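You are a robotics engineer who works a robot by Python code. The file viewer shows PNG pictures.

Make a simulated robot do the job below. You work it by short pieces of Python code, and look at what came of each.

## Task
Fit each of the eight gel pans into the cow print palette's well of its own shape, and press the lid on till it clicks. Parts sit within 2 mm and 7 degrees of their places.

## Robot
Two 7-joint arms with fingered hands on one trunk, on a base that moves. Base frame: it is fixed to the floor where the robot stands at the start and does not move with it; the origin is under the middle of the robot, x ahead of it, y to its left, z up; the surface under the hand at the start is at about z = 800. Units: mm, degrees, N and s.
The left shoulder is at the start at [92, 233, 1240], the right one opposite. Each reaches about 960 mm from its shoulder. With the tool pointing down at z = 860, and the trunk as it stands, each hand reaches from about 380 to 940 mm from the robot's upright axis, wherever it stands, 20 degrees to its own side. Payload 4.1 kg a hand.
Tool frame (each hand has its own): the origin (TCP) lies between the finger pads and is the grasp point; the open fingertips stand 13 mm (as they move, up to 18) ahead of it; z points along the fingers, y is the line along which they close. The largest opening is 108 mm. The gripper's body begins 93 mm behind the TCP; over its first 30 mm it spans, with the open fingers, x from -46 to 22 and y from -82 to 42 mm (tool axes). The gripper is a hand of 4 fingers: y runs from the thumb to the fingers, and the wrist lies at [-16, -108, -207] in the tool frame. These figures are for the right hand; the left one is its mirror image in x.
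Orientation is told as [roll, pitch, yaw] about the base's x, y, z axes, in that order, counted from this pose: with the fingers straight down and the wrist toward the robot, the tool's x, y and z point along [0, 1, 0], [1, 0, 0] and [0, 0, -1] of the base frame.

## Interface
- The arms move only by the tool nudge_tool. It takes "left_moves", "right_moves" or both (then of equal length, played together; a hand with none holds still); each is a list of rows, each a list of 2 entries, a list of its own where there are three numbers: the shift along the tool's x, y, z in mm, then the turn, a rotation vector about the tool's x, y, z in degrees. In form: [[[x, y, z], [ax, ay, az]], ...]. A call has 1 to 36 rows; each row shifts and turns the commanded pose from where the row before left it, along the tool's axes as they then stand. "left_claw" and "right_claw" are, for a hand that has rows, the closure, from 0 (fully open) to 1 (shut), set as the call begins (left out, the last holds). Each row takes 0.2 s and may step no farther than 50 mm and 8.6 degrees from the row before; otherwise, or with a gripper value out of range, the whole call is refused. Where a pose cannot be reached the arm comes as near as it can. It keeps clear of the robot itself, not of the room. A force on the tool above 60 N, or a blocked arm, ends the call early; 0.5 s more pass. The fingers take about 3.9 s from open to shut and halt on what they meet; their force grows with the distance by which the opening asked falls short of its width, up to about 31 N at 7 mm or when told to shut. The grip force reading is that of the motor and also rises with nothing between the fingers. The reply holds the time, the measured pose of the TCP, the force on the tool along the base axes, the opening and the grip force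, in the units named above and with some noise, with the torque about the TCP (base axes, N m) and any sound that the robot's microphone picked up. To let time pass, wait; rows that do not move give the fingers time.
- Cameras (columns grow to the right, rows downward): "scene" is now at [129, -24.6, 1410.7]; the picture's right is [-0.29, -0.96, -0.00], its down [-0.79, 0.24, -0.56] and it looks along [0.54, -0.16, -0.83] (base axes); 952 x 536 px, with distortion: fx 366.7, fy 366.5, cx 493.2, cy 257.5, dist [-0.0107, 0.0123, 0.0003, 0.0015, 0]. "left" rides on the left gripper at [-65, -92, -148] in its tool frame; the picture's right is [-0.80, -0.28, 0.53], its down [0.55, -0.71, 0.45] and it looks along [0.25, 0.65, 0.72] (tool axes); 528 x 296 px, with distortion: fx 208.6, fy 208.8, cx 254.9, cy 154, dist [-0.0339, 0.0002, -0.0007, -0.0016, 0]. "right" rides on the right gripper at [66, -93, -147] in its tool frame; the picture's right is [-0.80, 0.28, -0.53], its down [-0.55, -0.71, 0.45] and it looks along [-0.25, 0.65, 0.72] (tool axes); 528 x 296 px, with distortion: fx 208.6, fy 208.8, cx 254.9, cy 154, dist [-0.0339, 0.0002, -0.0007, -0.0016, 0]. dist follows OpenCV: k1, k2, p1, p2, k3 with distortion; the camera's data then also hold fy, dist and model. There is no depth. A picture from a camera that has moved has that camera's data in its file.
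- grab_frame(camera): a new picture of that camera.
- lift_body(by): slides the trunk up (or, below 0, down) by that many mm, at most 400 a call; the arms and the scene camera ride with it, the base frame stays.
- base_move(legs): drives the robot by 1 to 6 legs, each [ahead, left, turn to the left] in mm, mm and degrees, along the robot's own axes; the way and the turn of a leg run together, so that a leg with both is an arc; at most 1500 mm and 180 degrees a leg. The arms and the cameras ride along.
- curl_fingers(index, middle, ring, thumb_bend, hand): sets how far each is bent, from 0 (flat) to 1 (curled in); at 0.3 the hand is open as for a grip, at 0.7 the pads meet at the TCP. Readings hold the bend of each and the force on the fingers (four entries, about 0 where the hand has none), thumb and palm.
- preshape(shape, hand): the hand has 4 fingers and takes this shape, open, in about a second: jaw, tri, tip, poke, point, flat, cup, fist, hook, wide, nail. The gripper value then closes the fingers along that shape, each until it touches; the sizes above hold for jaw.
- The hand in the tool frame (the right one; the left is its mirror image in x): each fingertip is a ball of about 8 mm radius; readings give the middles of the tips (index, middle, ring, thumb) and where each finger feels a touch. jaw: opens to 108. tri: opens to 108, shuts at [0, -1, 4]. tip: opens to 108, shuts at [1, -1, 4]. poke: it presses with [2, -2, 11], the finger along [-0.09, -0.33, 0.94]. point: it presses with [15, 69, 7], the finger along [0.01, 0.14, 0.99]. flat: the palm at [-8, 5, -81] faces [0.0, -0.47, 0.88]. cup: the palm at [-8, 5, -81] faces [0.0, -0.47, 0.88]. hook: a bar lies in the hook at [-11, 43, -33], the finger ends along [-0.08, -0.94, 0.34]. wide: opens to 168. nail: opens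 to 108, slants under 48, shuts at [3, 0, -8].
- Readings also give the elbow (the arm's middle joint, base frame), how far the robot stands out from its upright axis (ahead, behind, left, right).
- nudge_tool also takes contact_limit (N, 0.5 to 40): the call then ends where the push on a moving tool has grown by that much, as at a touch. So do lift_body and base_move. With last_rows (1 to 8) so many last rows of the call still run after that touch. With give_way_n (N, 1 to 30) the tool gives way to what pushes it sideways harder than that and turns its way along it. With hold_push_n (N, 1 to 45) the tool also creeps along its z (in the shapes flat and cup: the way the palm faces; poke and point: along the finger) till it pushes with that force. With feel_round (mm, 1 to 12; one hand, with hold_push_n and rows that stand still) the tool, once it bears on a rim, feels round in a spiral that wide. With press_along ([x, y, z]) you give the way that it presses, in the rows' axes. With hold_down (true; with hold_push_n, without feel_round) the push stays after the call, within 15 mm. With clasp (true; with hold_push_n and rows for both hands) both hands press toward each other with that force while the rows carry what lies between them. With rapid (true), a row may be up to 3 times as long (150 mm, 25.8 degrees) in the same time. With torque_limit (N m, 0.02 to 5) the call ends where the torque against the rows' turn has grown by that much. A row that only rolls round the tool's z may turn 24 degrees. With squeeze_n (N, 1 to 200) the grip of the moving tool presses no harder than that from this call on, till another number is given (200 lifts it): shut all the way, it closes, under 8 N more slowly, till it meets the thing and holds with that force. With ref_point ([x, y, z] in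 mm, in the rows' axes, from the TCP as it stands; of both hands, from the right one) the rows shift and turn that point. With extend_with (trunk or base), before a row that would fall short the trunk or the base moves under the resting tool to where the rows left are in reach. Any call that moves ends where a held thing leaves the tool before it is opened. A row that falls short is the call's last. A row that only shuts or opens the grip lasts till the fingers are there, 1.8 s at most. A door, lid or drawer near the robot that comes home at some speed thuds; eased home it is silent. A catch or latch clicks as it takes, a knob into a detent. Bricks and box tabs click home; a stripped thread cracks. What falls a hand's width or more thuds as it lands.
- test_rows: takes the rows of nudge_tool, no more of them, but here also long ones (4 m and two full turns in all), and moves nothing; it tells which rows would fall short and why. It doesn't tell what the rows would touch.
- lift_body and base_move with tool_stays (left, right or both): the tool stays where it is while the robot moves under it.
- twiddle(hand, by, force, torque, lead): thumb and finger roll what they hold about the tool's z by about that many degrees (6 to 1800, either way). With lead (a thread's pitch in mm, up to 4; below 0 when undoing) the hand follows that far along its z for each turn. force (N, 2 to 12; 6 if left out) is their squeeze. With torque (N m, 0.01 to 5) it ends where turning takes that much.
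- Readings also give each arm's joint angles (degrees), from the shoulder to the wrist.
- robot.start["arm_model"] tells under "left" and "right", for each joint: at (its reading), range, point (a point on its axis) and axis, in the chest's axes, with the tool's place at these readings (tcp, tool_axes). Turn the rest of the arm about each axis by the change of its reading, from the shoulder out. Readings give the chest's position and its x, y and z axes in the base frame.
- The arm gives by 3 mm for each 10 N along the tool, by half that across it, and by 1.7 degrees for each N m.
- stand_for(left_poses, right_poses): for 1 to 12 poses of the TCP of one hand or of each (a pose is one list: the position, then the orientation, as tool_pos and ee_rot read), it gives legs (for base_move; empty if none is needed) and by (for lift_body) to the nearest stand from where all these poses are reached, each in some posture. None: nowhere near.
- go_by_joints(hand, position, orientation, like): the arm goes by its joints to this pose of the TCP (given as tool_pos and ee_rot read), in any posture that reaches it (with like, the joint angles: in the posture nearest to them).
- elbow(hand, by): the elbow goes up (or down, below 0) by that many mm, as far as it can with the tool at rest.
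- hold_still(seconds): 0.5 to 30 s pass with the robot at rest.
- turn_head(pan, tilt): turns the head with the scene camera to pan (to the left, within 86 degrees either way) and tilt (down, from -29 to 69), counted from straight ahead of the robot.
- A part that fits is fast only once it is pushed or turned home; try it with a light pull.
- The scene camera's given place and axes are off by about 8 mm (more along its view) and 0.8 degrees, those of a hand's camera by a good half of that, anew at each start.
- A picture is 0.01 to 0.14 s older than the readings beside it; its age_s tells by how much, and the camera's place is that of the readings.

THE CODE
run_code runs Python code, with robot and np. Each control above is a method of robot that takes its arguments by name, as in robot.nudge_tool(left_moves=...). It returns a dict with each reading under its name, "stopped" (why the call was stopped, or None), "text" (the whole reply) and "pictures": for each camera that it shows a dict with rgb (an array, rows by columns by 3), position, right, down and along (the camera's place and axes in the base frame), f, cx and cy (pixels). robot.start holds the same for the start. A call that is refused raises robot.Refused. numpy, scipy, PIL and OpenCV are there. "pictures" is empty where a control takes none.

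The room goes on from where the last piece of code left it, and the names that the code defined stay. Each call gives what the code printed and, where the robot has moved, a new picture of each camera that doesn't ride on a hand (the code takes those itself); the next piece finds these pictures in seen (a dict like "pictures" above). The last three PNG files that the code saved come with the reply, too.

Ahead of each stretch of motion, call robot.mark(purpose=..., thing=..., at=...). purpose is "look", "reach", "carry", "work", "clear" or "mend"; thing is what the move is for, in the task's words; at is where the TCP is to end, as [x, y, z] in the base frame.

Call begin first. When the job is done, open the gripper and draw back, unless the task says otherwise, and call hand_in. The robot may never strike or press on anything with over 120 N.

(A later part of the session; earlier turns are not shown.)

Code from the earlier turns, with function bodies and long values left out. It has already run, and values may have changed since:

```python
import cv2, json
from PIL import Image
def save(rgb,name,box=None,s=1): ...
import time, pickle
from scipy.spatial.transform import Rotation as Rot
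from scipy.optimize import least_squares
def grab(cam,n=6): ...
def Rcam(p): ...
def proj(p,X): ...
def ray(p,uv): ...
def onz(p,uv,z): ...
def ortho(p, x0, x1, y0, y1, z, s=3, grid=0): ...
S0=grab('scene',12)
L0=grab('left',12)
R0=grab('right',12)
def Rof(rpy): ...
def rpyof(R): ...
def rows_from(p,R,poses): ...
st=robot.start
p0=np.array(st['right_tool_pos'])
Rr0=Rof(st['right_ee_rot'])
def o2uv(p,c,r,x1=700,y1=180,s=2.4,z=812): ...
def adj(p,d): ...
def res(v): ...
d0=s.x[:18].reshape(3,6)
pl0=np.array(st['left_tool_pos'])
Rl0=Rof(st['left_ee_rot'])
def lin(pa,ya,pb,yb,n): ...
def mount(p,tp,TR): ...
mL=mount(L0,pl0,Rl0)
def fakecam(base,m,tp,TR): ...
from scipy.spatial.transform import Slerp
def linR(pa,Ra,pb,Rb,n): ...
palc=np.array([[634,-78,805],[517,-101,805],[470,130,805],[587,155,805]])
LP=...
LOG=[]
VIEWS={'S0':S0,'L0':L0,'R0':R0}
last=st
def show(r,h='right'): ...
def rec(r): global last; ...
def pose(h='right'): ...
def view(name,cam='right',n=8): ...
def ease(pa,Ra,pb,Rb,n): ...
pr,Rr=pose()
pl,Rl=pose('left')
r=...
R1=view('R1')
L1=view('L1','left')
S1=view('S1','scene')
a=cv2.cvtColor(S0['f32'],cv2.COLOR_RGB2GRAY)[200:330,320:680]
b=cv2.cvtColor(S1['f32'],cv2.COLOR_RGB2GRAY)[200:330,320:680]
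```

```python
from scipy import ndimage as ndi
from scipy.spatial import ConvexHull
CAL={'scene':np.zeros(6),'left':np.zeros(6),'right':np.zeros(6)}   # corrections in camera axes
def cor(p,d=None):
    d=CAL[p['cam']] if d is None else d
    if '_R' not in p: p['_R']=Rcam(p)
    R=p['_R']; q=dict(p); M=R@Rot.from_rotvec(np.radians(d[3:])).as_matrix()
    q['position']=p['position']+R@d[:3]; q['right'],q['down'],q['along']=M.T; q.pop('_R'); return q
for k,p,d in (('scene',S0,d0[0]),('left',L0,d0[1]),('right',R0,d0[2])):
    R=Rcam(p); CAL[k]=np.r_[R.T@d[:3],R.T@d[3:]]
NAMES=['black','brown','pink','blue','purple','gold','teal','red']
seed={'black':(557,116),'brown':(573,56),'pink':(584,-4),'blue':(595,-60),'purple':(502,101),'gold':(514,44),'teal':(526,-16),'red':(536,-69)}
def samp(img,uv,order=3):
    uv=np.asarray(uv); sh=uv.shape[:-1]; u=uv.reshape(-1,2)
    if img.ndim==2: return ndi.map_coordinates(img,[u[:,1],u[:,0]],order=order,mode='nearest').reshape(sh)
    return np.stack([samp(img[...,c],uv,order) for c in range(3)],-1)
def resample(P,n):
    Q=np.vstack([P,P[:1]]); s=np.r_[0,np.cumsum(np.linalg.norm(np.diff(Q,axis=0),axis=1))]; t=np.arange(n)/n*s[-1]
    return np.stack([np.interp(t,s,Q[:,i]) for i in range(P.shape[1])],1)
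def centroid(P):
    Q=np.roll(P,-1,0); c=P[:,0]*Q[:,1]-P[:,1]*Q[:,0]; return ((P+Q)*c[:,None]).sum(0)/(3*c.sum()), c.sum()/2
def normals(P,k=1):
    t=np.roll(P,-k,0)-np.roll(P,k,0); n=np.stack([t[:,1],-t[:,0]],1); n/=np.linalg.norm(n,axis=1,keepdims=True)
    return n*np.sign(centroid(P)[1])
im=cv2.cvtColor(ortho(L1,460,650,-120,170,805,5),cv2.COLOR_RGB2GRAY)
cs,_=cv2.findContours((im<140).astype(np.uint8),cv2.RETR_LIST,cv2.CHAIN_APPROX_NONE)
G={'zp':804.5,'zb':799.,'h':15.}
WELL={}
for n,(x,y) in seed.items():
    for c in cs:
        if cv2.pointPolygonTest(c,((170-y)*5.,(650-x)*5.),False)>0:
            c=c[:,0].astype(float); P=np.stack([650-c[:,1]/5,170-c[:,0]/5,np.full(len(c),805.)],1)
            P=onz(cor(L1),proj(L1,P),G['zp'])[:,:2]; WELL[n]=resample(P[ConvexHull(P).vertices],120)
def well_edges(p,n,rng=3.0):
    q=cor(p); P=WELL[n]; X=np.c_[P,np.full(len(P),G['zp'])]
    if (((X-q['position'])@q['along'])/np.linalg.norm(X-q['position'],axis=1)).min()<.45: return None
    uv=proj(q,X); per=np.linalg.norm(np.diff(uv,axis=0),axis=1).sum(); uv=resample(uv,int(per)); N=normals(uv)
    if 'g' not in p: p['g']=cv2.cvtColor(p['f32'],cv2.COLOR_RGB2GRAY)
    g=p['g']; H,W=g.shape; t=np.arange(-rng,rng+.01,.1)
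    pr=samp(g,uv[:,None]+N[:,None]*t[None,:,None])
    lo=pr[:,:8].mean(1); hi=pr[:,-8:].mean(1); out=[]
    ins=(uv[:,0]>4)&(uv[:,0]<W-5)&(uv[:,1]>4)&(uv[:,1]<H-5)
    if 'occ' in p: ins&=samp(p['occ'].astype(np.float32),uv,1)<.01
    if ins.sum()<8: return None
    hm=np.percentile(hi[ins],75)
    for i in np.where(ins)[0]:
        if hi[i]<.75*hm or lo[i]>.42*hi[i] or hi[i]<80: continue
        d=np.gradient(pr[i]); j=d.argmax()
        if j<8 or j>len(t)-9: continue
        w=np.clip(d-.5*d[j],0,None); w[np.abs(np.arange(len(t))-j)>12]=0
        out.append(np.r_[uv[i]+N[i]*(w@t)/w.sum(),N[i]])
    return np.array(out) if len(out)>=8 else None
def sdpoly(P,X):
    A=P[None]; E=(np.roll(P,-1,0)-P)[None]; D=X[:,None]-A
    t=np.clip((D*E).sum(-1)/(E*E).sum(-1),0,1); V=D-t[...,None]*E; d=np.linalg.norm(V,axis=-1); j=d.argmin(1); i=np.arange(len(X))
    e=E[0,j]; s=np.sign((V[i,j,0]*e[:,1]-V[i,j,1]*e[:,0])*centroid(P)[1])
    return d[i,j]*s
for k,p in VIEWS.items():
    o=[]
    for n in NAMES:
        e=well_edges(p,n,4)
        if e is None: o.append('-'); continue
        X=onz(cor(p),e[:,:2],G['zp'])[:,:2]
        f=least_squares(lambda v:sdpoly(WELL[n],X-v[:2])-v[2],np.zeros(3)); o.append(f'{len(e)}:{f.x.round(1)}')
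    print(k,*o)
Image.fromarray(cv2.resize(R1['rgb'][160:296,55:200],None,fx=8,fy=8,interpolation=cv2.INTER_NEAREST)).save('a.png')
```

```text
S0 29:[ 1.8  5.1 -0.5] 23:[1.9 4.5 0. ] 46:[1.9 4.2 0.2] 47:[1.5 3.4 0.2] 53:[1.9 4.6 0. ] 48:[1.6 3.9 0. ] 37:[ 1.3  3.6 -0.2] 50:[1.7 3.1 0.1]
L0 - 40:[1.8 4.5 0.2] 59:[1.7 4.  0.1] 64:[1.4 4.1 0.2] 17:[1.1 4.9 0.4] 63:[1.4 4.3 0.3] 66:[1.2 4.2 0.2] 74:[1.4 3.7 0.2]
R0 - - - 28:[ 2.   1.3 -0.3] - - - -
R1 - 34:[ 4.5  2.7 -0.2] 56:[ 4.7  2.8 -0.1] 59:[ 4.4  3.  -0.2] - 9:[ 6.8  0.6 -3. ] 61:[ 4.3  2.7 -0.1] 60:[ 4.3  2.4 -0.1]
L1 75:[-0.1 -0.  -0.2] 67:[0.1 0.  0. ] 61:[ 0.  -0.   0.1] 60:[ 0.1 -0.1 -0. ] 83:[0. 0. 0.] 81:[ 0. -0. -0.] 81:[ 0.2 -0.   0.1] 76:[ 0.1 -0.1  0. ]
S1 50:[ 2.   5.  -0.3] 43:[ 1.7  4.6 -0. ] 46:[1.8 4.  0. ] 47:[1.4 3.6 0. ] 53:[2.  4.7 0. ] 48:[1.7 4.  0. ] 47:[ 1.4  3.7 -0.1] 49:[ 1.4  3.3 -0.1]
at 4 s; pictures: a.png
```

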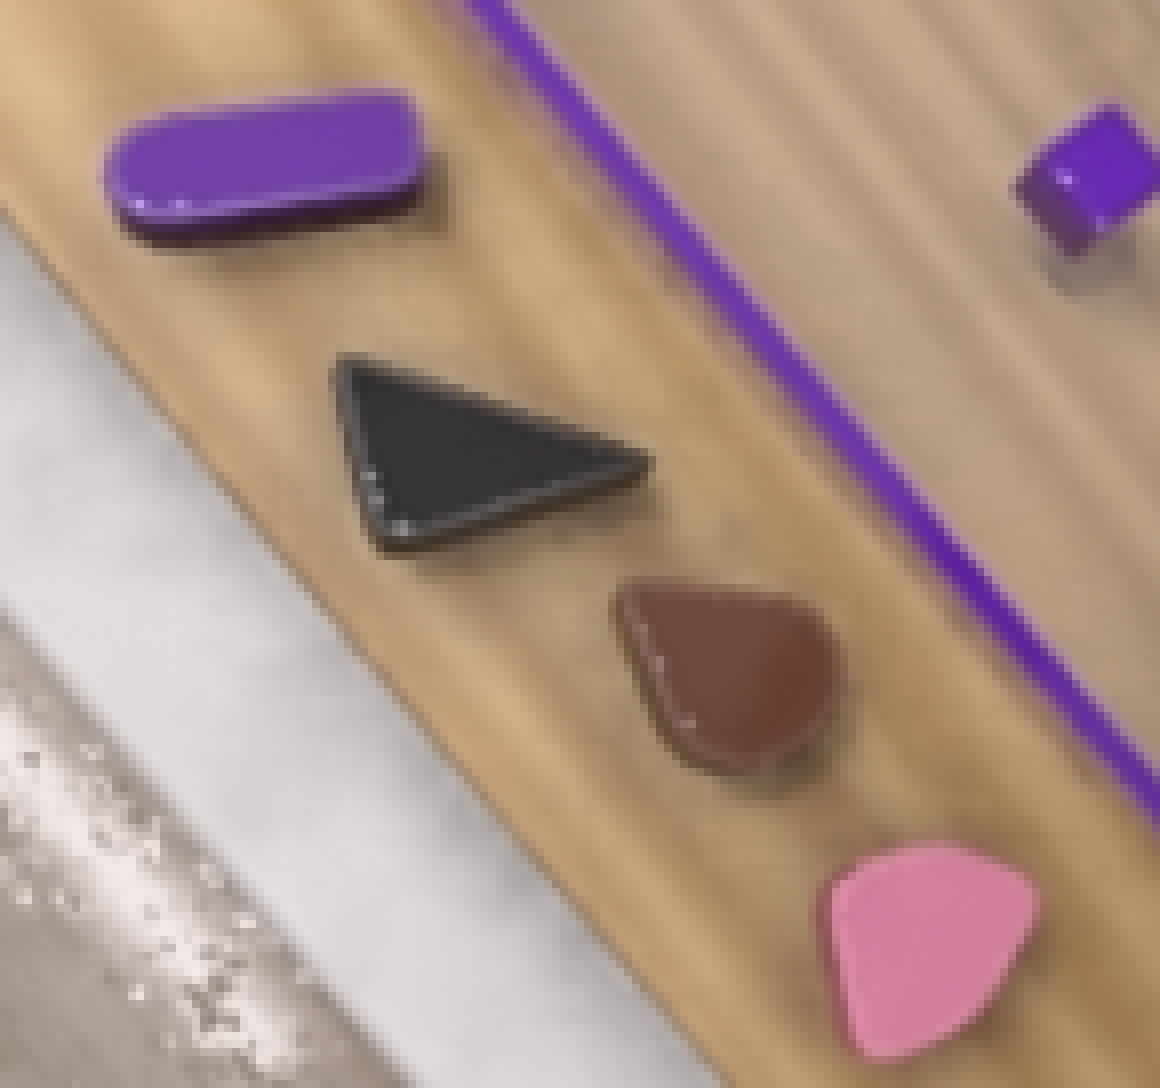

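```python
def rot2(a): a=np.radians(a); return np.array([[np.cos(a),-np.sin(a)],[np.sin(a),np.cos(a)]])
SH={};SDF={}
Q={'scene':CAL['scene'],'left':CAL['left'],'right':CAL['right'],'zp':np.array([804.5]),'zb':np.array([799.]),'h':np.array([15.]),'cl':np.array([.5]),'sc':np.array([1.]),
   'eb_scene':np.zeros(1),'eb_left':np.zeros(1),'eb_right':np.zeros(1)}
def setshape(n,P):
    SH[n]=P; g=np.arange(-45,45.01,.25); X=np.stack(np.meshgrid(g,g,indexing='ij'),-1).reshape(-1,2)
    SDF[n]=np.concatenate([sdpoly(P,x) for x in np.array_split(X,20)]).reshape(len(g),len(g))
def sdf(n,X):
    u=(X+45)/.25; return ndi.map_coordinates(SDF[n],[u[...,0].ravel(),u[...,1].ravel()],order=1,mode='nearest').reshape(X.shape[:-1])
for n in NAMES:
    c,_=centroid(WELL[n]); setshape(n,WELL[n]-c); Q['w_'+n]=np.r_[c+[1.5,3],0.]
for n,v in dict(black=(418,-305,53),brown=(421,-361,-152),pink=(408,-416,-148),blue=(627,-294,0),purple=(436,-247,172),gold=(617,-344,141),teal=(611,-386,-136),red=(607,-463,167)).items(): Q['p_'+n]=np.array(v,float)
Q['lid']=np.array([519.3,-348.8,-8.7,122,240,821.]); Q['board']=np.array([518,-352,-8.7,258,286.])
def sync():
    for k in CAL: CAL[k]=Q[k]
    for k in('zp','zb','h'): G[k]=float(Q[k][0])
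    for n in NAMES: w=Q['w_'+n]; WELL[n]=Q['sc'][0]*SH[n]@rot2(w[2]).T+w[:2]
sync()
BEV=1.2
def levels(h): return np.array([0,.3*BEV,BEV,h*.33,h*.66,h-BEV,h-.3*BEV,h]),np.array([BEV,.29*BEV,0,0,0,0,.29*BEV,BEV])
def inset(n,d):
    P=resample(SH[n],240); P=P-normals(P,2)*d; P=P[sdf(n,P)<-d+.12]; return P
def panmesh(n):
    zs,ins=levels(Q['h'][0]); return np.vstack([np.c_[(P:=inset(n,Q['cl'][0]+b))*Q['sc'][0],np.full(len(P),z)] for z,b in zip(zs,ins)])
def panT(n,Q=Q):
    v=Q['p_'+n]; return np.array([v[0],v[1],Q['zb'][0]]),Rot.from_euler('z',v[2],degrees=True).as_matrix()
def silh(q,n,T):
    X=panmesh(n)@T[1].T+T[0]
    if (((X-q['position'])@q['along'])/np.linalg.norm(X-q['position'],axis=1)).min()<.45: return None
    uv=proj(q,X); uv=uv[ConvexHull(uv).vertices]; per=np.linalg.norm(uv-np.roll(uv,1,0),axis=1).sum(); return resample(uv,int(per))
def pan_edges(p,n,T,rng=2.5,frac=.45):
    uv=silh(cor(p),n,T)
    if uv is None: return None
    N=normals(uv); H,W=p['rgb'].shape[:2]; t=np.arange(-rng,rng+.01,.1)
    pr=samp(p['f32'],uv[:,None]+N[:,None]*t[None,:,None]); D=np.linalg.norm(np.gradient(pr,axis=1),axis=-1)*10
    ins=(uv[:,0]>4)&(uv[:,0]<W-5)&(uv[:,1]>4)&(uv[:,1]<H-5)
    for key in('occ','occ2'):
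        if key in p: ins&=samp(p[key].astype(np.float32),uv,1)<.01
    out=[]
    for i in np.where(ins)[0]:
        d=D[i]; pk=[j for j in range(1,len(t)-1) if d[j]>=d[j-1] and d[j]>d[j+1] and d[j]>frac*d.max() and d[j]>14]
        if pk: out.append(np.r_[uv[i]+N[i]*t[pk[-1]],N[i]])
    return np.array(out) if len(out)>=8 else None
def pan_res(q,n,T,e,Q=Q):
    o=T[1].T@(q['position']-T[0]); zs,ins=levels(Q['h'][0]); sc=Q['sc'][0]; rs=[]
    for s in(0,.5):
        v=ray(q,e[:,:2]+s*e[:,2:4])@T[1]; X=o[:2]+v[:,None,:2]*((zs[None]-o[2])/v[:,2:3])[...,None]
        rs.append((sdf(n,X/sc)*sc+ins+Q['cl'][0]).min(1))
    return rs[0],np.clip((rs[1]-rs[0])*2,.5*np.median((rs[1]-rs[0])*2),None)
def rectc(v,z): return np.c_[(np.array([[1,1],[-1,1],[-1,-1],[1,-1]])*v[3:5]/2)@rot2(v[2]).T+v[:2],np.full(4,z)]
def line_obs(p,C,sides,mode,rng=3.,trim=.06,thr=12):
    q=cor(p); H,W=p['rgb'].shape[:2]; t=np.arange(-rng,rng+.01,.1); out=[]
    for s in sides:
        A,B=C[s],C[(s+1)%4]; u=np.linspace(trim,1-trim,int(np.linalg.norm(B-A)/3)); X=A+(B-A)*u[:,None]
        ok=((X-q['position'])@q['along'])/np.linalg.norm(X-q['position'],axis=1)>.5
        uv=proj(q,X); tg=proj(q,X+(B-A)*.001)-uv; N=np.c_[tg[:,1],-tg[:,0]]; N/=np.linalg.norm(N,axis=1,keepdims=True)
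        N*=np.sign(((proj(q,X+((A+B)/2-C.mean(0))*.01)-uv)*N).sum(1))[:,None]
        ok&=(uv[:,0]>5)&(uv[:,0]<W-6)&(uv[:,1]>5)&(uv[:,1]<H-6)
        if 'occ' in p: ok&=samp(p['occ'].astype(np.float32),np.clip(uv,0,2000),1)<.01
        if not ok.any(): continue
        uv,N=uv[ok],N[ok]; pr=samp(p['f32'],uv[:,None]+N[:,None]*t[None,:,None])
        for i in range(len(uv)):
            c=pr[i]
            if mode=='purple':
                d=c[:,2]-c[:,1]; 
                if d.max()<45 or d[0]>.4*d.max() or d[-1]>.4*d.max(): continue
                w=np.clip(d-.4*d.max(),0,.2*d.max()); tt=w@t/w.sum()
            else:
                if mode=='wood':
                    f=c[:,0]-c[:,2]
                    if f[:5].mean()<35 or f[:5].mean()-f[-5:].mean()<30 or np.ptp(c[-1])>35 or c[0,1]<c[0,2]+15 or c[0,0]>1.5*c[0,1]: continue
                    d=-np.gradient(f)
                else:
                    d=np.gradient(c.mean(1))*(-1 if mode=='fall' else 1)
                    if d.max()*10<thr: continue
                j=d.argmax()
                if j<4 or j>len(t)-5: continue
                w=np.clip(d-.5*d[j],0,None); w[np.abs(np.arange(len(t))-j)>12]=0; tt=w@t/w.sum()
            out.append(np.r_[uv[i]+N[i]*tt,N[i],s])
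    return np.array(out) if len(out)>=5 else None
def rect_res(q,v,z,e):
    rs=[]; s=e[:,4].astype(int); nn=np.array([[0,1],[-1,0],[0,-1],[1,0]])[s]; off=np.array([v[4],v[3],v[4],v[3]])[s]/2
    for k in(0,.5):
        X=(onz(q,e[:,:2]+k*e[:,2:4],z)[:,:2]-v[:2])@rot2(v[2]); rs.append((X*nn).sum(1)-off)
    return rs[0],np.abs(rs[1]-rs[0])*2
def well_res(q,n,e,Q=Q):
    w=Q['w_'+n]; sc=Q['sc'][0]; rs=[]
    for k in(0,.5):
        X=(onz(q,e[:,:2]+(k+Q['eb_'+q['cam']][0])*e[:,2:4],Q['zp'][0])[:,:2]-w[:2])@rot2(w[2]); rs.append(sdf(n,X/sc)*sc)
    return rs[0],np.clip((rs[1]-rs[0])*2,.5*np.median((rs[1]-rs[0])*2),None)
def one_res(q,key,e):
    if key[:2]=='w_': return well_res(q,key[2:],e)
    if key[:2]=='p_': return pan_res(q,key[2:],panT(key[2:]),e)
    if key=='lid': return rect_res(q,Q['lid'],Q['lid'][5],e)
    if key=='board': return rect_res(q,Q['board'],Q['zb'][0],e)
    if key=='pal': return rect_res(q,Q['pal'],Q['zp'][0],e)
OBS={}
def extract(k,rng=2.5):
    p=VIEWS[k]; o={}; p.setdefault('wells',list(NAMES)); p.setdefault('pans',list(NAMES))
    m=np.zeros(p['rgb'].shape[:2],np.uint8); v=Q['lid'].copy(); v[3:5]+=10; C=resample(rectc(v,v[5]),80); q=cor(p)
    okc=((C-q['position'])@q['along'])/np.linalg.norm(C-q['position'],axis=1)>.4
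    if okc.sum()>3 and p.get('lidhome',True): cv2.fillPoly(m,[proj(q,C[okc]).round().astype(np.int32)],1)
    p['occ2']=m
    for n in p['wells']: o['w_'+n]=well_edges(p,n,max(3,rng))
    for n in p['pans']: o['p_'+n]=pan_edges(p,n,panT(n),rng)
    if p.get('lidhome',True): o['lid']=line_obs(p,rectc(Q['lid'],Q['lid'][5]),range(4),'purple',rng+5)
    C=rectc(Q['board'],G['zb']); far=[s for s in range(4) if ((C[s]+C[(s+1)%4])/2-C.mean(0))@(q['position']-C[s])<0]
    o['board']=line_obs(p,C,far,'wood',rng+1.5)
    OBS[k]={a:(e,one_res(q,a,e)[1]) for a,e in o.items() if e is not None}
    Q.setdefault('v_'+k,np.zeros(6))
PRI={'scene':np.array([5,5,8,.5,.5,.5]),'left':np.array([3,3,4,.3,.3,.3]),'right':np.array([3,3,4,.3,.3,.3]),'eb_scene':.1,'eb_left':.1,'eb_right':.1}
VS=np.array([.15,.15,.15,.04,.04,.04]); SIG={'w':.45,'p':.8,'l':.6,'b':.8}
def vcam(k): p=VIEWS[k]; return cor(p,Q[p['cam']]+Q.get('v_'+k,0))
def rob(r,c=.8): return np.sign(r)*c*np.sqrt(np.log1p((r/c)**2))
def vres(k,only=None):
    q=vcam(k); return {a:rob(one_res(q,a,e)[0]/s/SIG[a[0]]) for a,(e,s) in OBS[k].items() if only is None or a==only}
EXTRA=[]
def ba(keys=None,views=None,it=6):
    views=views or list(OBS); keys=keys or [k for k in Q if k[:2]!='v_' or k[2:] in views]
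    idx=[(k,i) for k in keys for i in range(len(Q[k]))]; n=len(idx)
    for _ in range(it):
        Hh=np.eye(n)*1e-4; g=np.zeros(n)
        for vk in views:
            r0=vres(vk)
            if not r0: continue
            off=dict(zip(r0,np.cumsum([0]+[len(x) for x in r0.values()]))); rr=np.concatenate(list(r0.values())); J=np.zeros((len(rr),n)); cam=VIEWS[vk]['cam']
            for j,(k,i) in enumerate(idx):
                if k in r0: only=k
                elif k in(cam,'v_'+vk,'eb_'+cam,'zp','zb','h','cl','sc'): only=None
                else: continue
                ep=1e-3 if k=='sc' else .01; Q[k][i]+=ep; r1=vres(vk,only); Q[k][i]-=ep
                for a in r1: J[off[a]:off[a]+len(r1[a]),j]=(r1[a]-r0[a])/ep
            Hh+=J.T@J; g+=J.T@rr
        for fn in EXTRA:
            rr=fn(); J=np.zeros((len(rr),n))
            for j,(k,i) in enumerate(idx):
                if k[:2]in('v_','w_','p_'): continue
                Q[k][i]+=.01; J[:,j]=(fn()-rr)/.01; Q[k][i]-=.01
            Hh+=J.T@J; g+=J.T@rr
        for j,(k,i) in enumerate(idx):
            s=VS if k[:2]=='v_' else PRI.get(k)
            if s is not None: s=np.broadcast_to(s,Q[k].shape)[i]; Hh[j,j]+=1/s**2; g[j]+=Q[k][i]/s**2
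        dx=-np.linalg.solve(Hh,g)*.7
        for j,(k,i) in enumerate(idx): Q[k][i]+=dx[j]
    sync(); sd=np.sqrt(np.diag(np.linalg.inv(Hh))); return {k:np.array([sd[j] for j,(a,i) in enumerate(idx) if a==k]) for k in keys}
def report(sd,vv=True):
    for k in sd:
        if vv or k[:2]!='v_': print(k,Q[k],'±',sd[k])
def vstat(ks=None):
    for k in ks or OBS:
        q=vcam(k); print(k,Q['v_'+k],{a:(len(e),round(float(np.median(np.abs(one_res(q,a,e)[0]/s))),2)) for a,(e,s) in OBS[k].items()})
_rob=rob
t0=time.time()
for rng,c in((4,6),(3,2),(2.2,1)):
    for k in VIEWS: extract(k,rng)
    rob=lambda r,c=c: np.sign(r)*c*np.sqrt(2*(np.sqrt(1+(r/c)**2)-1))
    sd=ba(it=5)
report(sd); vstat(); print(time.time()-t0)
```

```text
scene [ 2.06  2.86 17.29  0.46  1.12  0.39] ± [1.53 1.57 2.08 0.05 0.07 0.09]
left [ 1.24 -6.88  2.24 -0.3   0.38  0.08] ± [1.63 1.66 1.65 0.09 0.1  0.09]
right [-3.61  0.57  7.97 -0.25  0.07  0.1 ] ± [1.49 1.45 1.59 0.08 0.08 0.08]
zp [809.76] ± [1.4]
zb [805.04] ± [1.43]
h [16.86] ± [0.24]
cl [0.73] ± [0.07]
sc [0.99] ± [0.]
eb_scene [0.12] ± [0.03]
eb_left [0.07] ± [0.04]
eb_right [0.17] ± [0.04]
w_black [560.29 110.18  -0.12] ± [1.75 1.32 0.37]
w_brown [574.79  52.3    0.41] ± [1.72 1.3  0.47]
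w_pink [585.95  -6.54   0.14] ± [1.69 1.28 0.69]
w_blue [597.64 -61.35  -0.26] ± [1.67 1.26 0.42]
w_purple [505.55  96.6   -0.31] ± [1.7  1.3  0.35]
w_gold [516.86  40.58  -0.03] ± [1.67 1.28 0.42]
w_teal [528.94 -19.01  -0.2 ] ± [1.64 1.26 0.31]
w_red [539.02 -72.82   0.45] ± [1.61 1.24 0.39]
p_black [ 420.91 -305.7    55.74] ± [1.47 1.16 0.34]
p_brown [ 421.93 -360.39 -147.82] ± [1.46 1.18 0.63]
p_pink [ 409.49 -412.9  -146.49] ± [1.46 1.19 1.13]
p_blue [ 622.49 -295.24   -2.96] ± [1.63 1.24 0.57]
p_purple [ 435.57 -250.39  173.96] ± [1.49 1.16 0.52]
p_gold [ 615.69 -344.41  135.94] ± [1.62 1.25 0.91]
p_teal [ 606.45 -386.7  -138.31] ± [1.6  1.28 0.92]
p_red [ 601.57 -460.3   174.22] ± [1.6  1.32 1.21]
lid [ 518.63 -348.24   -8.93  119.48  234.97  826.27] ± [1.52 1.2  0.11 0.26 0.49 1.44]
board [ 516.62 -350.81   -9.01  253.34  277.88] ± [1.53 1.2  0.12 0.54 0.61]
v_S0 [-0.01  0.   -0.03 -0.    0.   -0.  ] ± [0.15 0.15 0.13 0.03 0.03 0.03]
v_L0 [ 0.08  0.23 -0.15 -0.1   0.07  0.01] ± [0.15 0.14 0.14 0.03 0.04 0.03]
v_R0 [ 0.04  0.02 -0.04 -0.02  0.    0.01] ± [0.15 0.15 0.14 0.03 0.03 0.03]
v_R1 [-0.05 -0.02  0.05  0.02  0.   -0.01] ± [0.15 0.15 0.14 0.03 0.03 0.03]
v_L1 [-0.08 -0.24  0.15  0.1  -0.06 -0.01] ± [0.15 0.14 0.15 0.03 0.03 0.03]
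v_S1 [0.01 0.   0.03 0.   0.01 0.  ] ± [0.15 0.15 0.13 0.03 0.03 0.03]
S0 [-0.01  0.   -0.03 -0.    0.   -0.  ] {'w_black': (36, 0.17), 'w_brown': (28, 0.12), 'w_pink': (47, 0.09), 'w_blue': (48, 0.12), 'w_purple': (58, 0.09), 'w_gold': (53, 0.11), 'w_teal': (42, 0.08), 'w_red': (51, 0.12), 'p_black': (67, 0.25), 'p_brown': (59, 0.11), 'p_pink': (57, 0.16), 'p_blue': (37, 0.15), 'p_purple': (60, 0.18), 'p_gold': (36, 0.36), 'p_teal': (43, 0.22), 'p_red': (50, 0.16), 'lid': (222, 0.05), 'board': (87, 0.07)}
L0 [ 0.08  0.23 -0.15 -0.1   0.07  0.01] {'w_black': (9, 1.14), 'w_brown': (42, 0.11), 'w_pink': (60, 0.12), 'w_blue': (65, 0.11), 'w_purple': (16, 0.1), 'w_gold': (61, 0.15), 'w_teal': (68, 0.11), 'w_red': (77, 0.14), 'p_blue': (82, 0.18), 'p_gold': (80, 0.27), 'lid': (66, 0.07), 'board': (48, 0.04)}
R0 [ 0.04  0.02 -0.04 -0.02  0.    0.01] {'w_blue': (29, 0.08), 'p_black': (102, 0.18), 'p_brown': (76, 0.42), 'p_pink': (66, 0.18), 'p_blue': (61, 0.09), 'p_purple': (78, 0.15), 'p_gold': (56, 0.23), 'p_teal': (57, 0.18), 'p_red': (51, 0.12), 'lid': (232, 0.04), 'board': (212, 0.03)}
R1 [-0.05 -0.02  0.05  0.02  0.   -0.01] {'w_brown': (30, 0.08), 'w_pink': (60, 0.09), 'w_blue': (66, 0.13), 'w_gold': (13, 0.33), 'w_teal': (68, 0.08), 'w_red': (65, 0.09), 'p_black': (106, 0.15), 'p_brown': (84, 0.33), 'p_pink': (79, 0.23), 'p_blue': (52, 0.13), 'p_purple': (103, 0.18), 'p_gold': (48, 0.29), 'p_teal': (59, 0.24), 'p_red': (58, 0.13), 'lid': (209, 0.08), 'board': (128, 0.06)}
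L1 [-0.08 -0.24  0.15  0.1  -0.06 -0.01] {'w_black': (77, 0.15), 'w_brown': (67, 0.07), 'w_pink': (62, 0.07), 'w_blue': (61, 0.11), 'w_purple': (84, 0.04), 'w_gold': (82, 0.08), 'w_teal': (82, 0.08), 'w_red': (77, 0.09), 'p_blue': (47, 0.16), 'lid': (6, 0.11), 'board': (25, 0.13)}
S1 [0.01 0.   0.03 0.   0.01 0.  ] {'w_black': (57, 0.19), 'w_brown': (51, 0.07), 'w_pink': (47, 0.08), 'w_blue': (48, 0.09), 'w_purple': (58, 0.08), 'w_gold': (53, 0.08), 'w_teal': (53, 0.07), 'w_red': (51, 0.08), 'p_black': (66, 0.19), 'p_brown': (59, 0.1), 'p_pink': (57, 0.15), 'p_blue': (37, 0.2), 'p_purple': (60, 0.15), 'p_gold': (36, 0.39), 'p_teal': (43, 0.17), 'p_red': (49, 0.15), 'lid': (190, 0.05), 'board': (87, 0.08)}
25.15109944343567
at 4 s; pictures: none, as the robot has not moved
```

```python
MS=[]
def upd_mount():
    global MT,MR
    ms=MS+[mount(p,np.array(p['read']['right_tool_pos']),Rof(p['read']['right_ee_rot'])) for p in VIEWS.values() if p['cam']=='right']
    MR=Rot.from_matrix([m[1] for m in ms]).mean().as_matrix()
    # TCP in camera axes is free of the rotation noise
    tc=np.array([-m[1].T@m[0] for m in ms]); MT=(len(ms)*(-MR@tc.mean(0))+4*np.array([66,-93,-147.]))/(len(ms)+4); return tc.std(0)
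R0['read']=L0['read']=S0['read']={k:v for k,v in st.items() if k not in('pictures','arm_model')}
MS.append(mount(R0,np.array(LOG[0]['right_tool_pos']),Rof(LOG[0]['right_ee_rot'])))
print(upd_mount(),MT)
def tcp(p): R=Rcam(p)@MR.T; return p['position']-R@MT,R
def zoom(p,box,s):
    return np.ascontiguousarray(cv2.resize(p['rgb'][box[1]:box[3],box[0]:box[2]],None,fx=s,fy=s,interpolation=cv2.INTER_CUBIC))
def zz(uv,box,s): return ((np.asarray(uv)-box[:2]+.5)*s-.5)
def poly(im,uv,box,s,col,closed=True): cv2.polylines(im,[(zz(uv,box,s)*16).round().astype(np.int32)],closed,col,1,cv2.LINE_AA,4)
def dots(im,uv,box,s,col):
    for u in zz(uv,box,s): cv2.circle(im,tuple((u*16).round().astype(int).tolist()),24,col,-1,cv2.LINE_AA,4)
def ball(q,c,r=8):
    v=c-q['position']; d=np.linalg.norm(v); v=v/d; a=np.cross(v,[1,0,0.1]); a/=np.linalg.norm(a); b=np.cross(v,a); t=np.linspace(0,2*np.pi,48)[:,None]
    return proj(q,c+r*d/np.sqrt(d*d-r*r)*(a*np.cos(t)+b*np.sin(t)))
def overlay(k,box,s,T={},pts=False,gam=1):
    p=VIEWS[k]; q=vcam(k); im=zoom(p,box,s); im=((im/255.)**gam*255).astype(np.uint8)
    for n in NAMES:
        if n in T or n in p.get('pans',NAMES):
            u=silh(q,n,T.get(n) or panT(n))
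            if u is not None: poly(im,u,box,s,(0,255,0))
        X=np.c_[WELL[n],np.full(len(WELL[n]),G['zp'])]
        if (((X-q['position'])@q['along'])/np.linalg.norm(X-q['position'],axis=1)).min()>.45: poly(im,proj(q,X),box,s,(255,0,0))
    if pts:
        for a,(e,_) in OBS.get(k,{}).items(): dots(im,e[:,:2],box,s,(255,255,0))
    if p['cam']=='right':
        t,R=tcp(p)
        for i in(0,3): poly(im,ball(cor(p),t+R@p['read']['right_fingertips'][i]),box,s,(0,255,255))
    return im
Image.fromarray(overlay('R1',(215,120,335,255),8,gam=.7)).save('a.png')
Image.fromarray(overlay('R1',(50,110,290,296),6)).save('b.png')
```

```text
[0.91 0.17 0.28] [  66.38  -93.01 -147.12]
at 4 s; pictures: a.png, b.png
```

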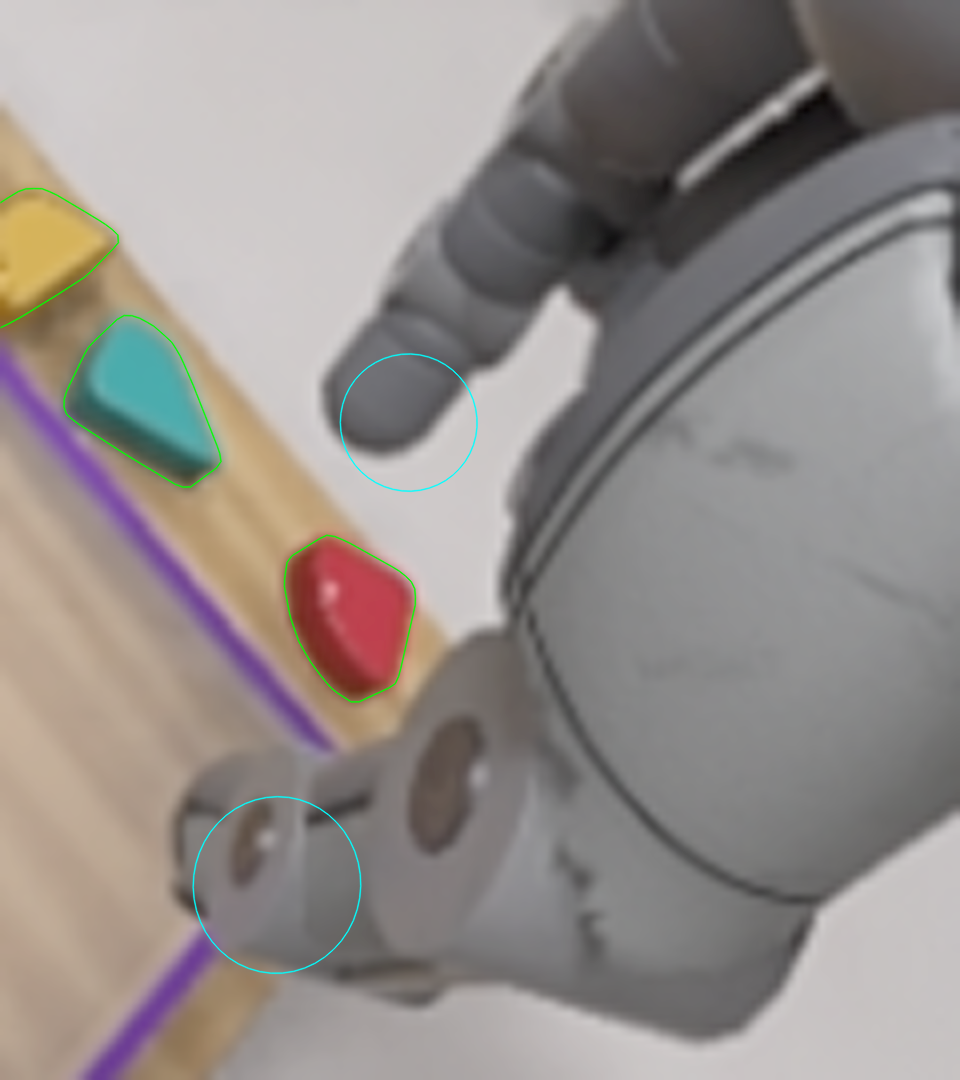

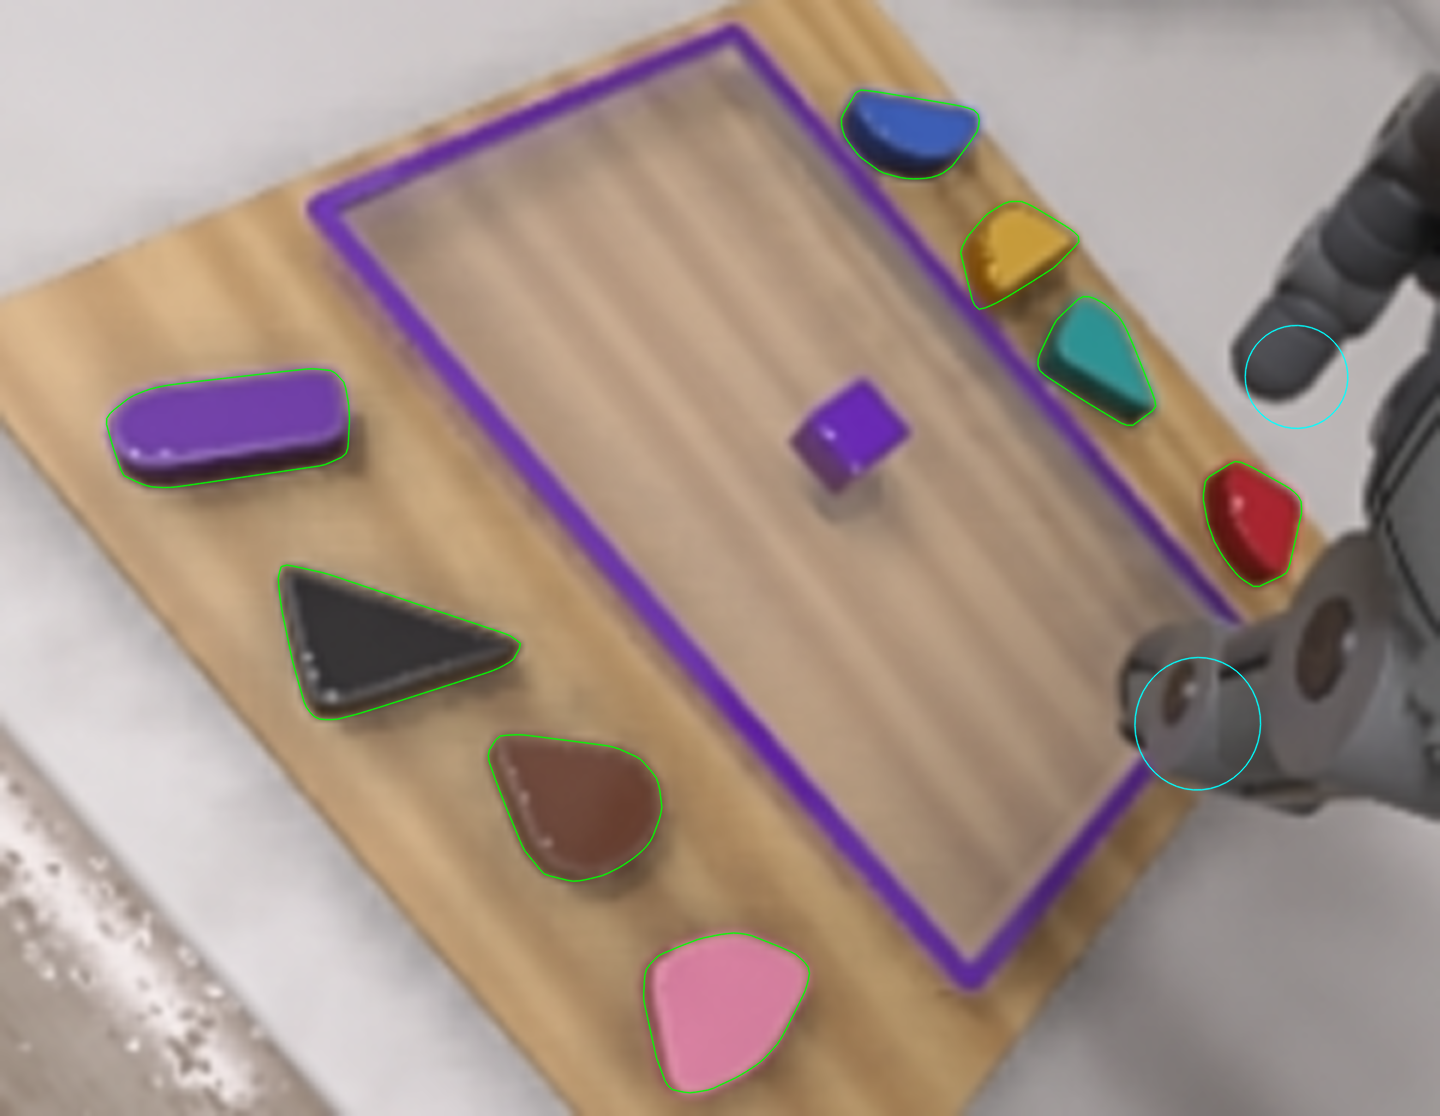

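```python
MLR=Rot.from_matrix([mount(L0,pl0,Rl0)[1],mount(L1,*pose('left'))[1]]).mean().as_matrix(); MLT=np.array([-64.8,-92,-147.8])
TIPOBS=[('right',[0.1,28,3.4],[262.8,168.8],.5),('right',[8.7,60.6,4.5],[263.9,141.7],.8),('right',[-9.8,61.6,4.2],[277.6,151.4],.8),
        ('left',[-8.4,61,3.6],[245.8,146.7],.8),('left',[9.9,62.4,4.3],[233.7,156],.8),('left',[27.3,62.4,-.3],[218.4,161.7],.8)]
CT={'right':fakecam(R0,(MT,MR),np.zeros(3),np.eye(3)),'left':fakecam(L0,(MLT,MLR),np.zeros(3),np.eye(3))}
for c in CT.values(): c.pop('_R',None)
def tipres(): return np.concatenate([(proj(cor(CT[h],Q[h]),X)-uv)/s for h,X,uv,s in TIPOBS])
EXTRA[:]=[tipres]
def handmask(p):
    m=np.zeros(p['rgb'].shape[:2],np.uint8)
    if p['cam']=='right':
        cv2.fillPoly(m,[(np.array([(1040,255),(960,262),(930,300),(850,365),(815,420),(860,480),(830,545),(830,595),(800,615),(780,650),(800,740),(925,760),(960,705),(1090,605),(1250,740),(1480,888),(1584,888),(1584,380),(1510,415),(1250,305)])/3).round().astype(np.int32)],1)
        c=cor(CT['right']); tips=p['read']['right_fingertips']; I=lambda u:tuple(int(round(x)) for x in u)
        cv2.line(m,I(proj(c,tips[0])),(285,140),1,19); u=proj(c,tips[3]); cv2.line(m,I(u),(272,222),1,28)
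        if p['read']['right_shape']!='tip':
            for i in(1,2): cv2.line(m,I(proj(c,tips[i])),(305,135),1,19)
    elif p['cam']=='left':
        cv2.fillPoly(m,[(np.array([(0,445),(115,490),(510,300),(590,305),(700,370),(765,430),(720,490),(675,510),(710,620),(800,730),(850,820),(835,865),(795,865),(755,828),(715,828),(690,770),(610,775),(480,645),(240,888),(0,888)])/3).round().astype(np.int32)],1)
    p['occ']=cv2.dilate(m,np.ones((3,3),np.uint8))
for p in VIEWS.values(): handmask(p)
def reshape_wells(minw=0):
    for n in NAMES:
        w=Q['w_'+n]; XS=[];WS=[]
        for k in OBS:
            if 'w_'+n in OBS[k]:
                e,s=OBS[k]['w_'+n]; q=vcam(k); X=(onz(q,e[:,:2]+Q['eb_'+q['cam']][0]*e[:,2:4],G['zp'])[:,:2]-w[:2])@rot2(w[2])/Q['sc'][0]; XS.append(X); WS.append(1/s**3)
        X=np.vstack(XS);W=np.concatenate(WS); d=sdf(n,X); W=W/(1+(d/.5)**2); P=resample(SH[n],160)
        K=np.exp(-.5*(np.linalg.norm(P[:,None]-X[None],axis=-1)/1.1)**2)*W
        P=P+normals(P,2)*((K@d)/(K.sum(1)+1e-3))[:,None]; setshape(n,resample(P,160))
    sync()
rob=lambda r,c=.7: np.sign(r)*c*np.sqrt(2*(np.sqrt(1+(r/c)**2)-1))
for _ in range(2):
    for k in VIEWS: extract(k,2.2)
    sd=ba(it=5); reshape_wells()
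report(sd,False); print(tipres())
def panpoly(n,where='p_'):
    v=Q[where+n]; return resample(inset(n,Q['cl'][0]),200)*Q['sc'][0]@rot2(v[2]).T+v[:2]
def lidpoly(): v=Q['lid'].copy(); v[3:5]+=5; return rectc(v,0)[:,:2]
def contact(P,c,yaw,off,r=7.5):
    y=rot2(yaw)[:,0]; x=rot2(yaw)[:,1]; a=(P-c)@x-off; b=(P-c)@y; m=np.abs(a)<r; s=np.sqrt(r*r-a[m]**2)
    i=(b[m]+s).argmax(); j=(b[m]-s).argmin()
    return (b[m]+s)[i],(b[m]-s)[j],np.degrees(np.arcsin(a[m][i]/r)),np.degrees(np.arcsin(a[m][j]/r)),np.array([[a[m][i]+off,b[m][i]],[a[m][j]+off,b[m][j]]])
def cands(n,others,yaws=np.arange(-90,90,5)):
    P=panpoly(n); c=centroid(P)[0]; out=[]; OP=[panpoly(o) for o in others if o!=n]; WP=[WELL[o] for o in NAMES if o!=n]; dl=Q['w_'+n][2]-Q['p_'+n][2]
    for yaw in yaws:
        best=None
        for off in np.arange(-6,6.1,1):
            bi,bj,ai,aj,C=contact(P,c,yaw,off); y=rot2(yaw)[:,0]; x=rot2(yaw)[:,1]
            ln=np.degrees(np.arctan2(C[0,0]-C[1,0],C[0,1]-C[1,1])); fi,fj=ai+ln,aj-ln
            com=C[1,0]+(C[0,0]-C[1,0])*(-C[1,1])/(C[0,1]-C[1,1])
            sc=max(abs(fi),abs(fj))+.3*max(abs(ai),abs(aj))+1.5*abs(com)
            if best is None or sc<best[0]:
                T=np.array([c+x*off+y*bi,c+x*off+y*bj]); best=[sc,yaw,off,bi-bj-15,fi,fj,ai,aj,com]
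        Tw=(T-Q['p_'+n][:2])@rot2(dl).T+Q['w_'+n][:2]
        out.append(best+[sdpoly(lidpoly(),T).min()-8,min([sdpoly(o,T).min() for o in OP]+[99])-8,min(sdpoly(o,Tw).min() for o in WP)-8])
    return np.array(out)
np.set_printoptions(precision=1)
print('score yaw off width fi fj ai aj com lidgap pangap wellgap')
for n in NAMES:
    c=cands(n,NAMES); print(n,'turn',round(Q['w_'+n][2]-Q['p_'+n][2],1)); k=np.sort(np.argsort(c[:,0])[:9]); print(c[k])
np.set_printoptions(precision=2)
```

```text
scene [3.36 7.54 9.52 0.61 1.16 0.27] ± [1.09 0.61 1.06 0.05 0.08 0.06]
left [ 0.99 -3.64 -4.05 -0.28  0.28 -0.11] ± [0.65 0.55 1.22 0.09 0.1  0.06]
right [-2.06  3.14  1.7  -0.19  0.1  -0.04] ± [0.45 0.45 1.16 0.08 0.07 0.06]
zp [811.32] ± [0.96]
zb [806.69] ± [1.02]
h [16.66] ± [0.25]
cl [0.6] ± [0.07]
sc [0.99] ± [0.]
eb_scene [0.11] ± [0.03]
eb_left [0.05] ± [0.04]
eb_right [0.17] ± [0.04]
w_black [554.97 111.19   0.08] ± [0.94 0.5  0.36]
w_brown [569.72  53.1    0.51] ± [0.92 0.46 0.48]
w_pink [581.17  -6.     0.44] ± [0.91 0.43 0.7 ]
w_blue [593.13 -61.15  -0.08] ± [0.91 0.4  0.42]
w_purple [499.95  97.42  -0.18] ± [0.91 0.49 0.35]
w_gold [511.5   41.16   0.09] ± [0.89 0.46 0.41]
w_teal [523.83 -18.7   -0.08] ± [0.88 0.43 0.31]
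w_red [534.16 -72.78   0.66] ± [0.88 0.4  0.38]
p_black [ 415.99 -307.32   55.76] ± [0.85 0.42 0.36]
p_brown [ 417.13 -362.39 -147.78] ± [0.87 0.44 0.66]
p_pink [ 404.38 -415.14 -145.89] ± [0.89 0.47 1.19]
p_blue [ 618.91 -296.49   -3.06] ± [0.97 0.4  0.57]
p_purple [ 430.47 -251.57  174.1 ] ± [0.85 0.41 0.53]
p_gold [ 611.93 -346.14  136.73] ± [0.99 0.42 0.96]
p_teal [ 602.84 -388.69 -136.82] ± [0.99 0.46 0.97]
p_red [ 598.13 -462.84  173.59] ± [1.01 0.51 1.24]
lid [ 514.41 -349.99   -8.78  120.34  236.59  827.93] ± [0.9  0.39 0.08 0.18 0.34 1.  ]
board [ 512.43 -352.66   -8.88  255.03  279.62] ± [0.92 0.41 0.1  0.38 0.45]
[ 1.36  0.94  0.58  0.6   0.63 -0.44 -0.02  1.4  -1.08  0.46 -0.11  1.67]
score yaw off width fi fj ai aj com lidgap pangap wellgap
black turn -55.7
[[ 21.6 -50.   -2.   42.5   6.3  16.4   7.6  15.1  -0.4   8.4  10.8  13.9]
 [ 21.6 -45.   -2.   41.9 -14.7  15.8 -10.8  11.8  -1.5   6.6  13.8  11.2]
 [ 20.9 -40.   -5.   40.7  -8.5  11.5  -5.8   8.8  -4.5   6.6  13.8  11.2]
 [ 20.7  10.    3.   24.  -14.5  -9.3 -13.6 -10.3   1.4  19.4  26.7  23.9]
 [ 10.6  15.    3.   24.1   0.2  -5.3  -0.9  -4.2   2.7  20.1  25.6  25. ]
 [  8.   20.    4.   24.2  -0.1  -1.7  -0.4  -1.4   3.9  21.1  23.5  26.7]
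 [ 12.6  25.    4.   24.2   2.4   4.7   2.9   4.3   4.4  21.8  22.4  26.2]
 [ 19.   30.    5.   24.6   8.4   0.5   6.9   2.    5.6  22.9  20.4  25.3]
 [ 24.6  35.    1.   22.9  12.9  15.8  13.4  15.2   2.8  21.8  19.7  19.9]]
brown turn 148.3
[[  7.6 -85.    1.   39.6  -5.3  -0.5  -4.6  -1.2   0.6  16.8   2.4  16.2]
 [  9.2 -25.   -3.   27.   -0.9   4.1  -0.    3.2  -2.8   2.7  29.2   8.2]
 [  7.9 -10.   -3.   26.3  -2.7   1.1  -2.    0.4  -3.1   2.2  28.3   9.4]
 [  8.   -5.   -2.   26.2  -3.4  -2.7  -3.3  -2.9  -2.4   2.3  27.6  10.6]
 [  8.3  10.   -2.   26.3  -2.3  -3.7  -2.6  -3.4  -2.4   4.   22.4  14.7]
 [  5.6  15.   -2.   26.3   0.5   2.3   0.8   2.   -1.8   4.6  20.5  16.2]
 [  6.   20.    0.   26.2  -3.   -4.1  -3.2  -3.9  -0.5   6.4  18.9  17.3]
 [  5.5  25.    0.   26.1  -3.9  -1.9  -3.5  -2.3  -0.4   7.4  17.3  17. ]
 [  9.1  35.   -3.   26.8   4.1   1.4   3.6   1.9  -2.6   7.7  12.1  16.9]]
pink turn 146.3
[[  3.6 -85.   -1.   31.2   1.8  -0.2   1.5   0.1  -0.9  24.    8.    9.9]
 [  6.6 -80.    0.   31.2  -1.5   5.1  -0.4   4.    0.2  21.3   8.9   8.9]
 [  6.3 -40.    1.   31.3   3.3   2.9   3.2   3.    1.4   6.1  23.8   6.2]
 [  3.6 -30.   -1.   31.1  -1.4  -1.3  -1.4  -1.3  -1.2   5.   29.4   9.7]
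 [  5.2  10.   -1.   31.4  -3.    2.9  -2.    1.9  -1.    7.4  25.5  11.5]
 [  3.5  15.    0.   31.3  -0.8   2.7  -0.3   2.1   0.1   8.5  22.7   9.7]
 [  5.5  20.    1.   31.2  -3.3   3.3  -2.2   2.3   1.    9.8  19.8   8.5]
 [  6.3  50.    0.   28.8   0.9   4.6   1.5   4.    0.4  16.9  10.8   9.8]
 [  4.   55.    0.   28.7  -1.2   3.1  -0.5   2.4   0.1  18.5   9.7  11. ]]
blue turn 3.0
[[ 14.4 -55.    4.   41.3   6.5  -3.8   5.2  -2.4   4.2   7.1  16.5   5.6]
 [ 13.9 -50.    6.   41.8   1.4  -4.1   0.6  -3.4   5.8   6.8  20.8   5.9]
 [ 10.7 -45.    5.   41.7  -2.2   2.6  -1.5   2.    5.    4.6  22.2   8.1]
 [ 12.4 -40.    4.   41.5  -5.3   4.2  -4.    2.9   3.9   2.9  23.8  10.9]
 [ 18.2 -25.   -1.   38.2   1.1  14.3   2.9  12.5   0.1   1.2  26.4  15.9]
 [ 13.1  35.   -1.   21.5  -9.2   9.7  -5.4   5.8  -1.1  10.9  15.7  22.7]
 [  5.9  40.    0.   21.3  -4.8   4.1  -3.    2.3  -0.1  11.4  15.   23.2]
 [  4.1  45.    0.   21.2  -2.1   3.3  -0.9   2.2   0.1  12.8  13.6  24.6]
 [  9.3  50.   -2.   20.9   3.9   5.6   4.3   5.3  -1.4  16.   10.9  26.9]]
purple turn -174.3
[[  7.  -45.   -1.   42.4   1.6  -4.2   0.8  -3.5  -1.2   5.1  27.3  12.2]
 [  6.6 -40.    0.   42.2  -4.8  -0.1  -4.2  -0.7  -0.3   3.5  30.5  13.4]
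 [  4.7 -35.    1.   42.1  -1.3   2.5  -0.8   2.    1.1   1.8  33.7  12.5]
 [  5.5 -30.    0.   41.9   1.1   3.9   1.4   3.5   0.3   1.2  35.   10.4]
 [  4.4 -25.    1.   42.    0.3   2.1   0.6   1.9   1.2  -0.1  37.5   9.7]
 [ 11.5 -20.    0.   41.9  -3.1   8.8  -1.5   7.2   0.4  -0.4  34.6   8.5]
 [ 10.7  50.    0.   18.3  -8.8   6.3  -5.4   2.9  -0.2  18.7  11.2  25.2]
 [  1.2  55.    0.   18.2   0.8   0.8   0.8   0.8   0.1  20.   10.8  26.5]
 [ 10.8  60.    0.   18.3   6.4  -8.9   3.   -5.5  -0.2  21.3  10.4  25.5]]
gold turn -136.6
[[  9.7 -45.    3.   35.6   3.1  -4.4   2.   -3.3   2.9   8.9  14.3  15.3]
 [ 10.5 -40.    1.   35.4   2.8   6.4   3.3   5.8   1.6   6.9  14.8  15.7]
 [  7.9 -35.    0.   35.3  -2.7  -5.5  -3.1  -5.1  -0.6   5.6  16.2  16.1]
 [  5.   15.    1.   35.4   2.5  -2.8   1.7  -2.1   1.   -1.5  16.6  13.3]
 [  8.   20.    2.   35.3  -4.3   1.2  -3.5   0.4   1.8  -0.8  15.1  12. ]
 [ 11.   70.   -3.   24.7   5.8   4.7   5.6   4.9  -2.3  24.6  -0.5  19. ]
 [  5.   75.    0.   24.5  -4.    2.1  -2.8   1.   -0.1  23.2  -0.1  18. ]
 [  2.3  80.   -1.   24.5  -0.5  -0.5  -0.5  -0.5  -1.1  25.7  -0.7  19.8]
 [  9.2  85.    0.   24.7   4.9  -7.4   2.6  -5.   -0.2  23.7  -0.8  20.2]]
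teal turn 136.7
[[ 13.4 -40.    1.   27.5 -10.5  -1.3  -8.9  -2.9   0.2   2.6  13.4   9.4]
 [ 12.6 -35.    2.   27.2  -8.5  -2.6  -7.5  -3.6   1.2   2.   14.5   9.1]
 [  8.7 -30.    3.   27.1   3.2  -1.1   2.5  -0.3   3.2   1.5  15.5   8.9]
 [ 10.7 -25.    4.   27.1  -0.9   3.6  -0.1   2.8   4.1   1.2  16.6   8.9]
 [ 11.7 -20.    6.   27.   -2.4  -1.8  -2.3  -1.9   5.7   1.2  16.6   8.9]
 [ 12.2 -10.    6.   26.7  -2.7   2.7  -1.7   1.7   6.    1.   18.6   9.8]
 [ 11.9  10.    2.   24.9   6.1   5.    5.9   5.2   2.7   4.5  15.4  16.8]
 [ 13.2  15.    6.   25.7   3.5  -2.7   2.4  -1.6   6.    3.5   9.5  15. ]
 [  7.8  75.   -3.   43.   -2.2  -2.1  -2.2  -2.1  -3.3  22.1  -1.   10. ]]
red turn -172.9
[[  7.5 -50.    4.   28.6   1.1   0.6   1.    0.7   4.1  16.4  25.5  17.6]
 [  7.9 -45.    3.   28.6   2.4   1.2   2.2   1.4   3.2  14.7  28.   18.5]
 [  7.9 -40.    2.   28.4   3.5   1.5   3.1   1.9   2.3  13.3  30.6  19.5]
 [  5.  -35.    1.   28.3  -0.5   2.6   0.1   2.1   1.2  12.1  33.3  20.5]
 [  3.  -30.    0.   28.3   1.5  -2.4   0.8  -1.7  -0.1  11.1  36.   21.5]
 [  5.7 -25.   -1.   28.2  -3.5   3.5  -2.3   2.3  -1.   10.3  38.7  21.8]
 [  8.5 -20.   -3.   28.2   3.4  -2.8   2.3  -1.7  -3.    9.4  42.4  19.3]
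 [  9.4 -10.   -3.   28.   -3.6   0.1  -3.   -0.6  -3.2   8.9  45.9  17.6]
 [  9.3  60.    3.   39.5  -4.    3.6  -2.9   2.5   3.   16.7  18.4  16.4]]
at 4 s; pictures: none, as the robot has not moved
```

```python
def now():
    p=robot.grab_frame(camera='right')['pictures']['right']; return tcp(p)
robot.mark(purpose='reach',thing='brown gel pan',at=[417,-362,822])
pr,Rr=now(); pl,Rl=pose('left')
r=rec(robot.nudge_tool(right_moves=rows_from(pr,Rr,ease(pr,Rr,[417,-362.4,868],Rof([0,0,22]),7)),left_moves=rows_from(pl,Rl,ease(pl,Rl,*LP,7)),right_claw=0.675)); show(r); show(r,'left')
R2=view('R2');L2=view('L2','left');S2=view('S2','scene')
print(upd_mount(),MT); t,R=tcp(R2); print(t,rpyof(R),R2['age_s'])
save(R2['rgb'],'r.png',None,3);save(L2['rgb'],'l.png',None,3)
Image.fromarray(overlay('R2',(140,140,330,296),7)).save('b.png')
```

```text
t 6.7 stop None | pos [414.0, -362.0, 870.3] rot [0.1, 0.2, 21.9] F [-0.6, 0.5, -0.4] M [-0.04, 0.01, 0.04] w 32.0 g 0.0
   ff [0.1, 0.0, 0.0, 0.1, 0.0, 0.1] tips [[0.8, 25.0, 5.2], [-8.5, -4.2, -50.3], [-26.4, -7.6, -59.9], [-1.6, -24.8, 3.7]] j [-66.1, 136.1, 7.8, 122.2, -50.5, -22.8, 155.2] el [235.6, -540.7, 1377.7] chest [4.1, 1.7, 1218.9]
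    left joints allow a turn about the tool's z of : [0.0, -360.0]
    right joints allow a turn about the tool's z of : [30.0, 0.0]
t 6.7 stop None | pos [490.2, 377.5, 927.9] rot [-31.9, -0.1, -0.2] F [-0.1, -0.3, -0.3] M [-0.02, 0.0, 0.01] w 107.8 g 0.0
   ff [0.1, 0.1, 0.1, 0.1, 0.0, 0.0] tips [[-8.4, 61.0, 3.6], [9.9, 62.4, 4.3], [27.3, 62.4, -0.3], [7.5, -61.5, 2.4]] j [-6.7, 84.3, -13.8, 106.7, -73.3, 29.4, -171.8] el [77.7, 622.4, 1171.2] chest [4.1, 1.7, 1218.9]
    left joints allow a turn about the tool's z of : [0.0, -360.0]
    right joints allow a turn about the tool's z of : [30.0, 0.0]
[0.79 0.65 0.66] [  66.48  -92.75 -147.12]
[ 415.29 -360.62  870.15] [ 0.17  0.21 21.88] 0.029
at 7 s; pictures: scene, r.png, l.png, b.png
```

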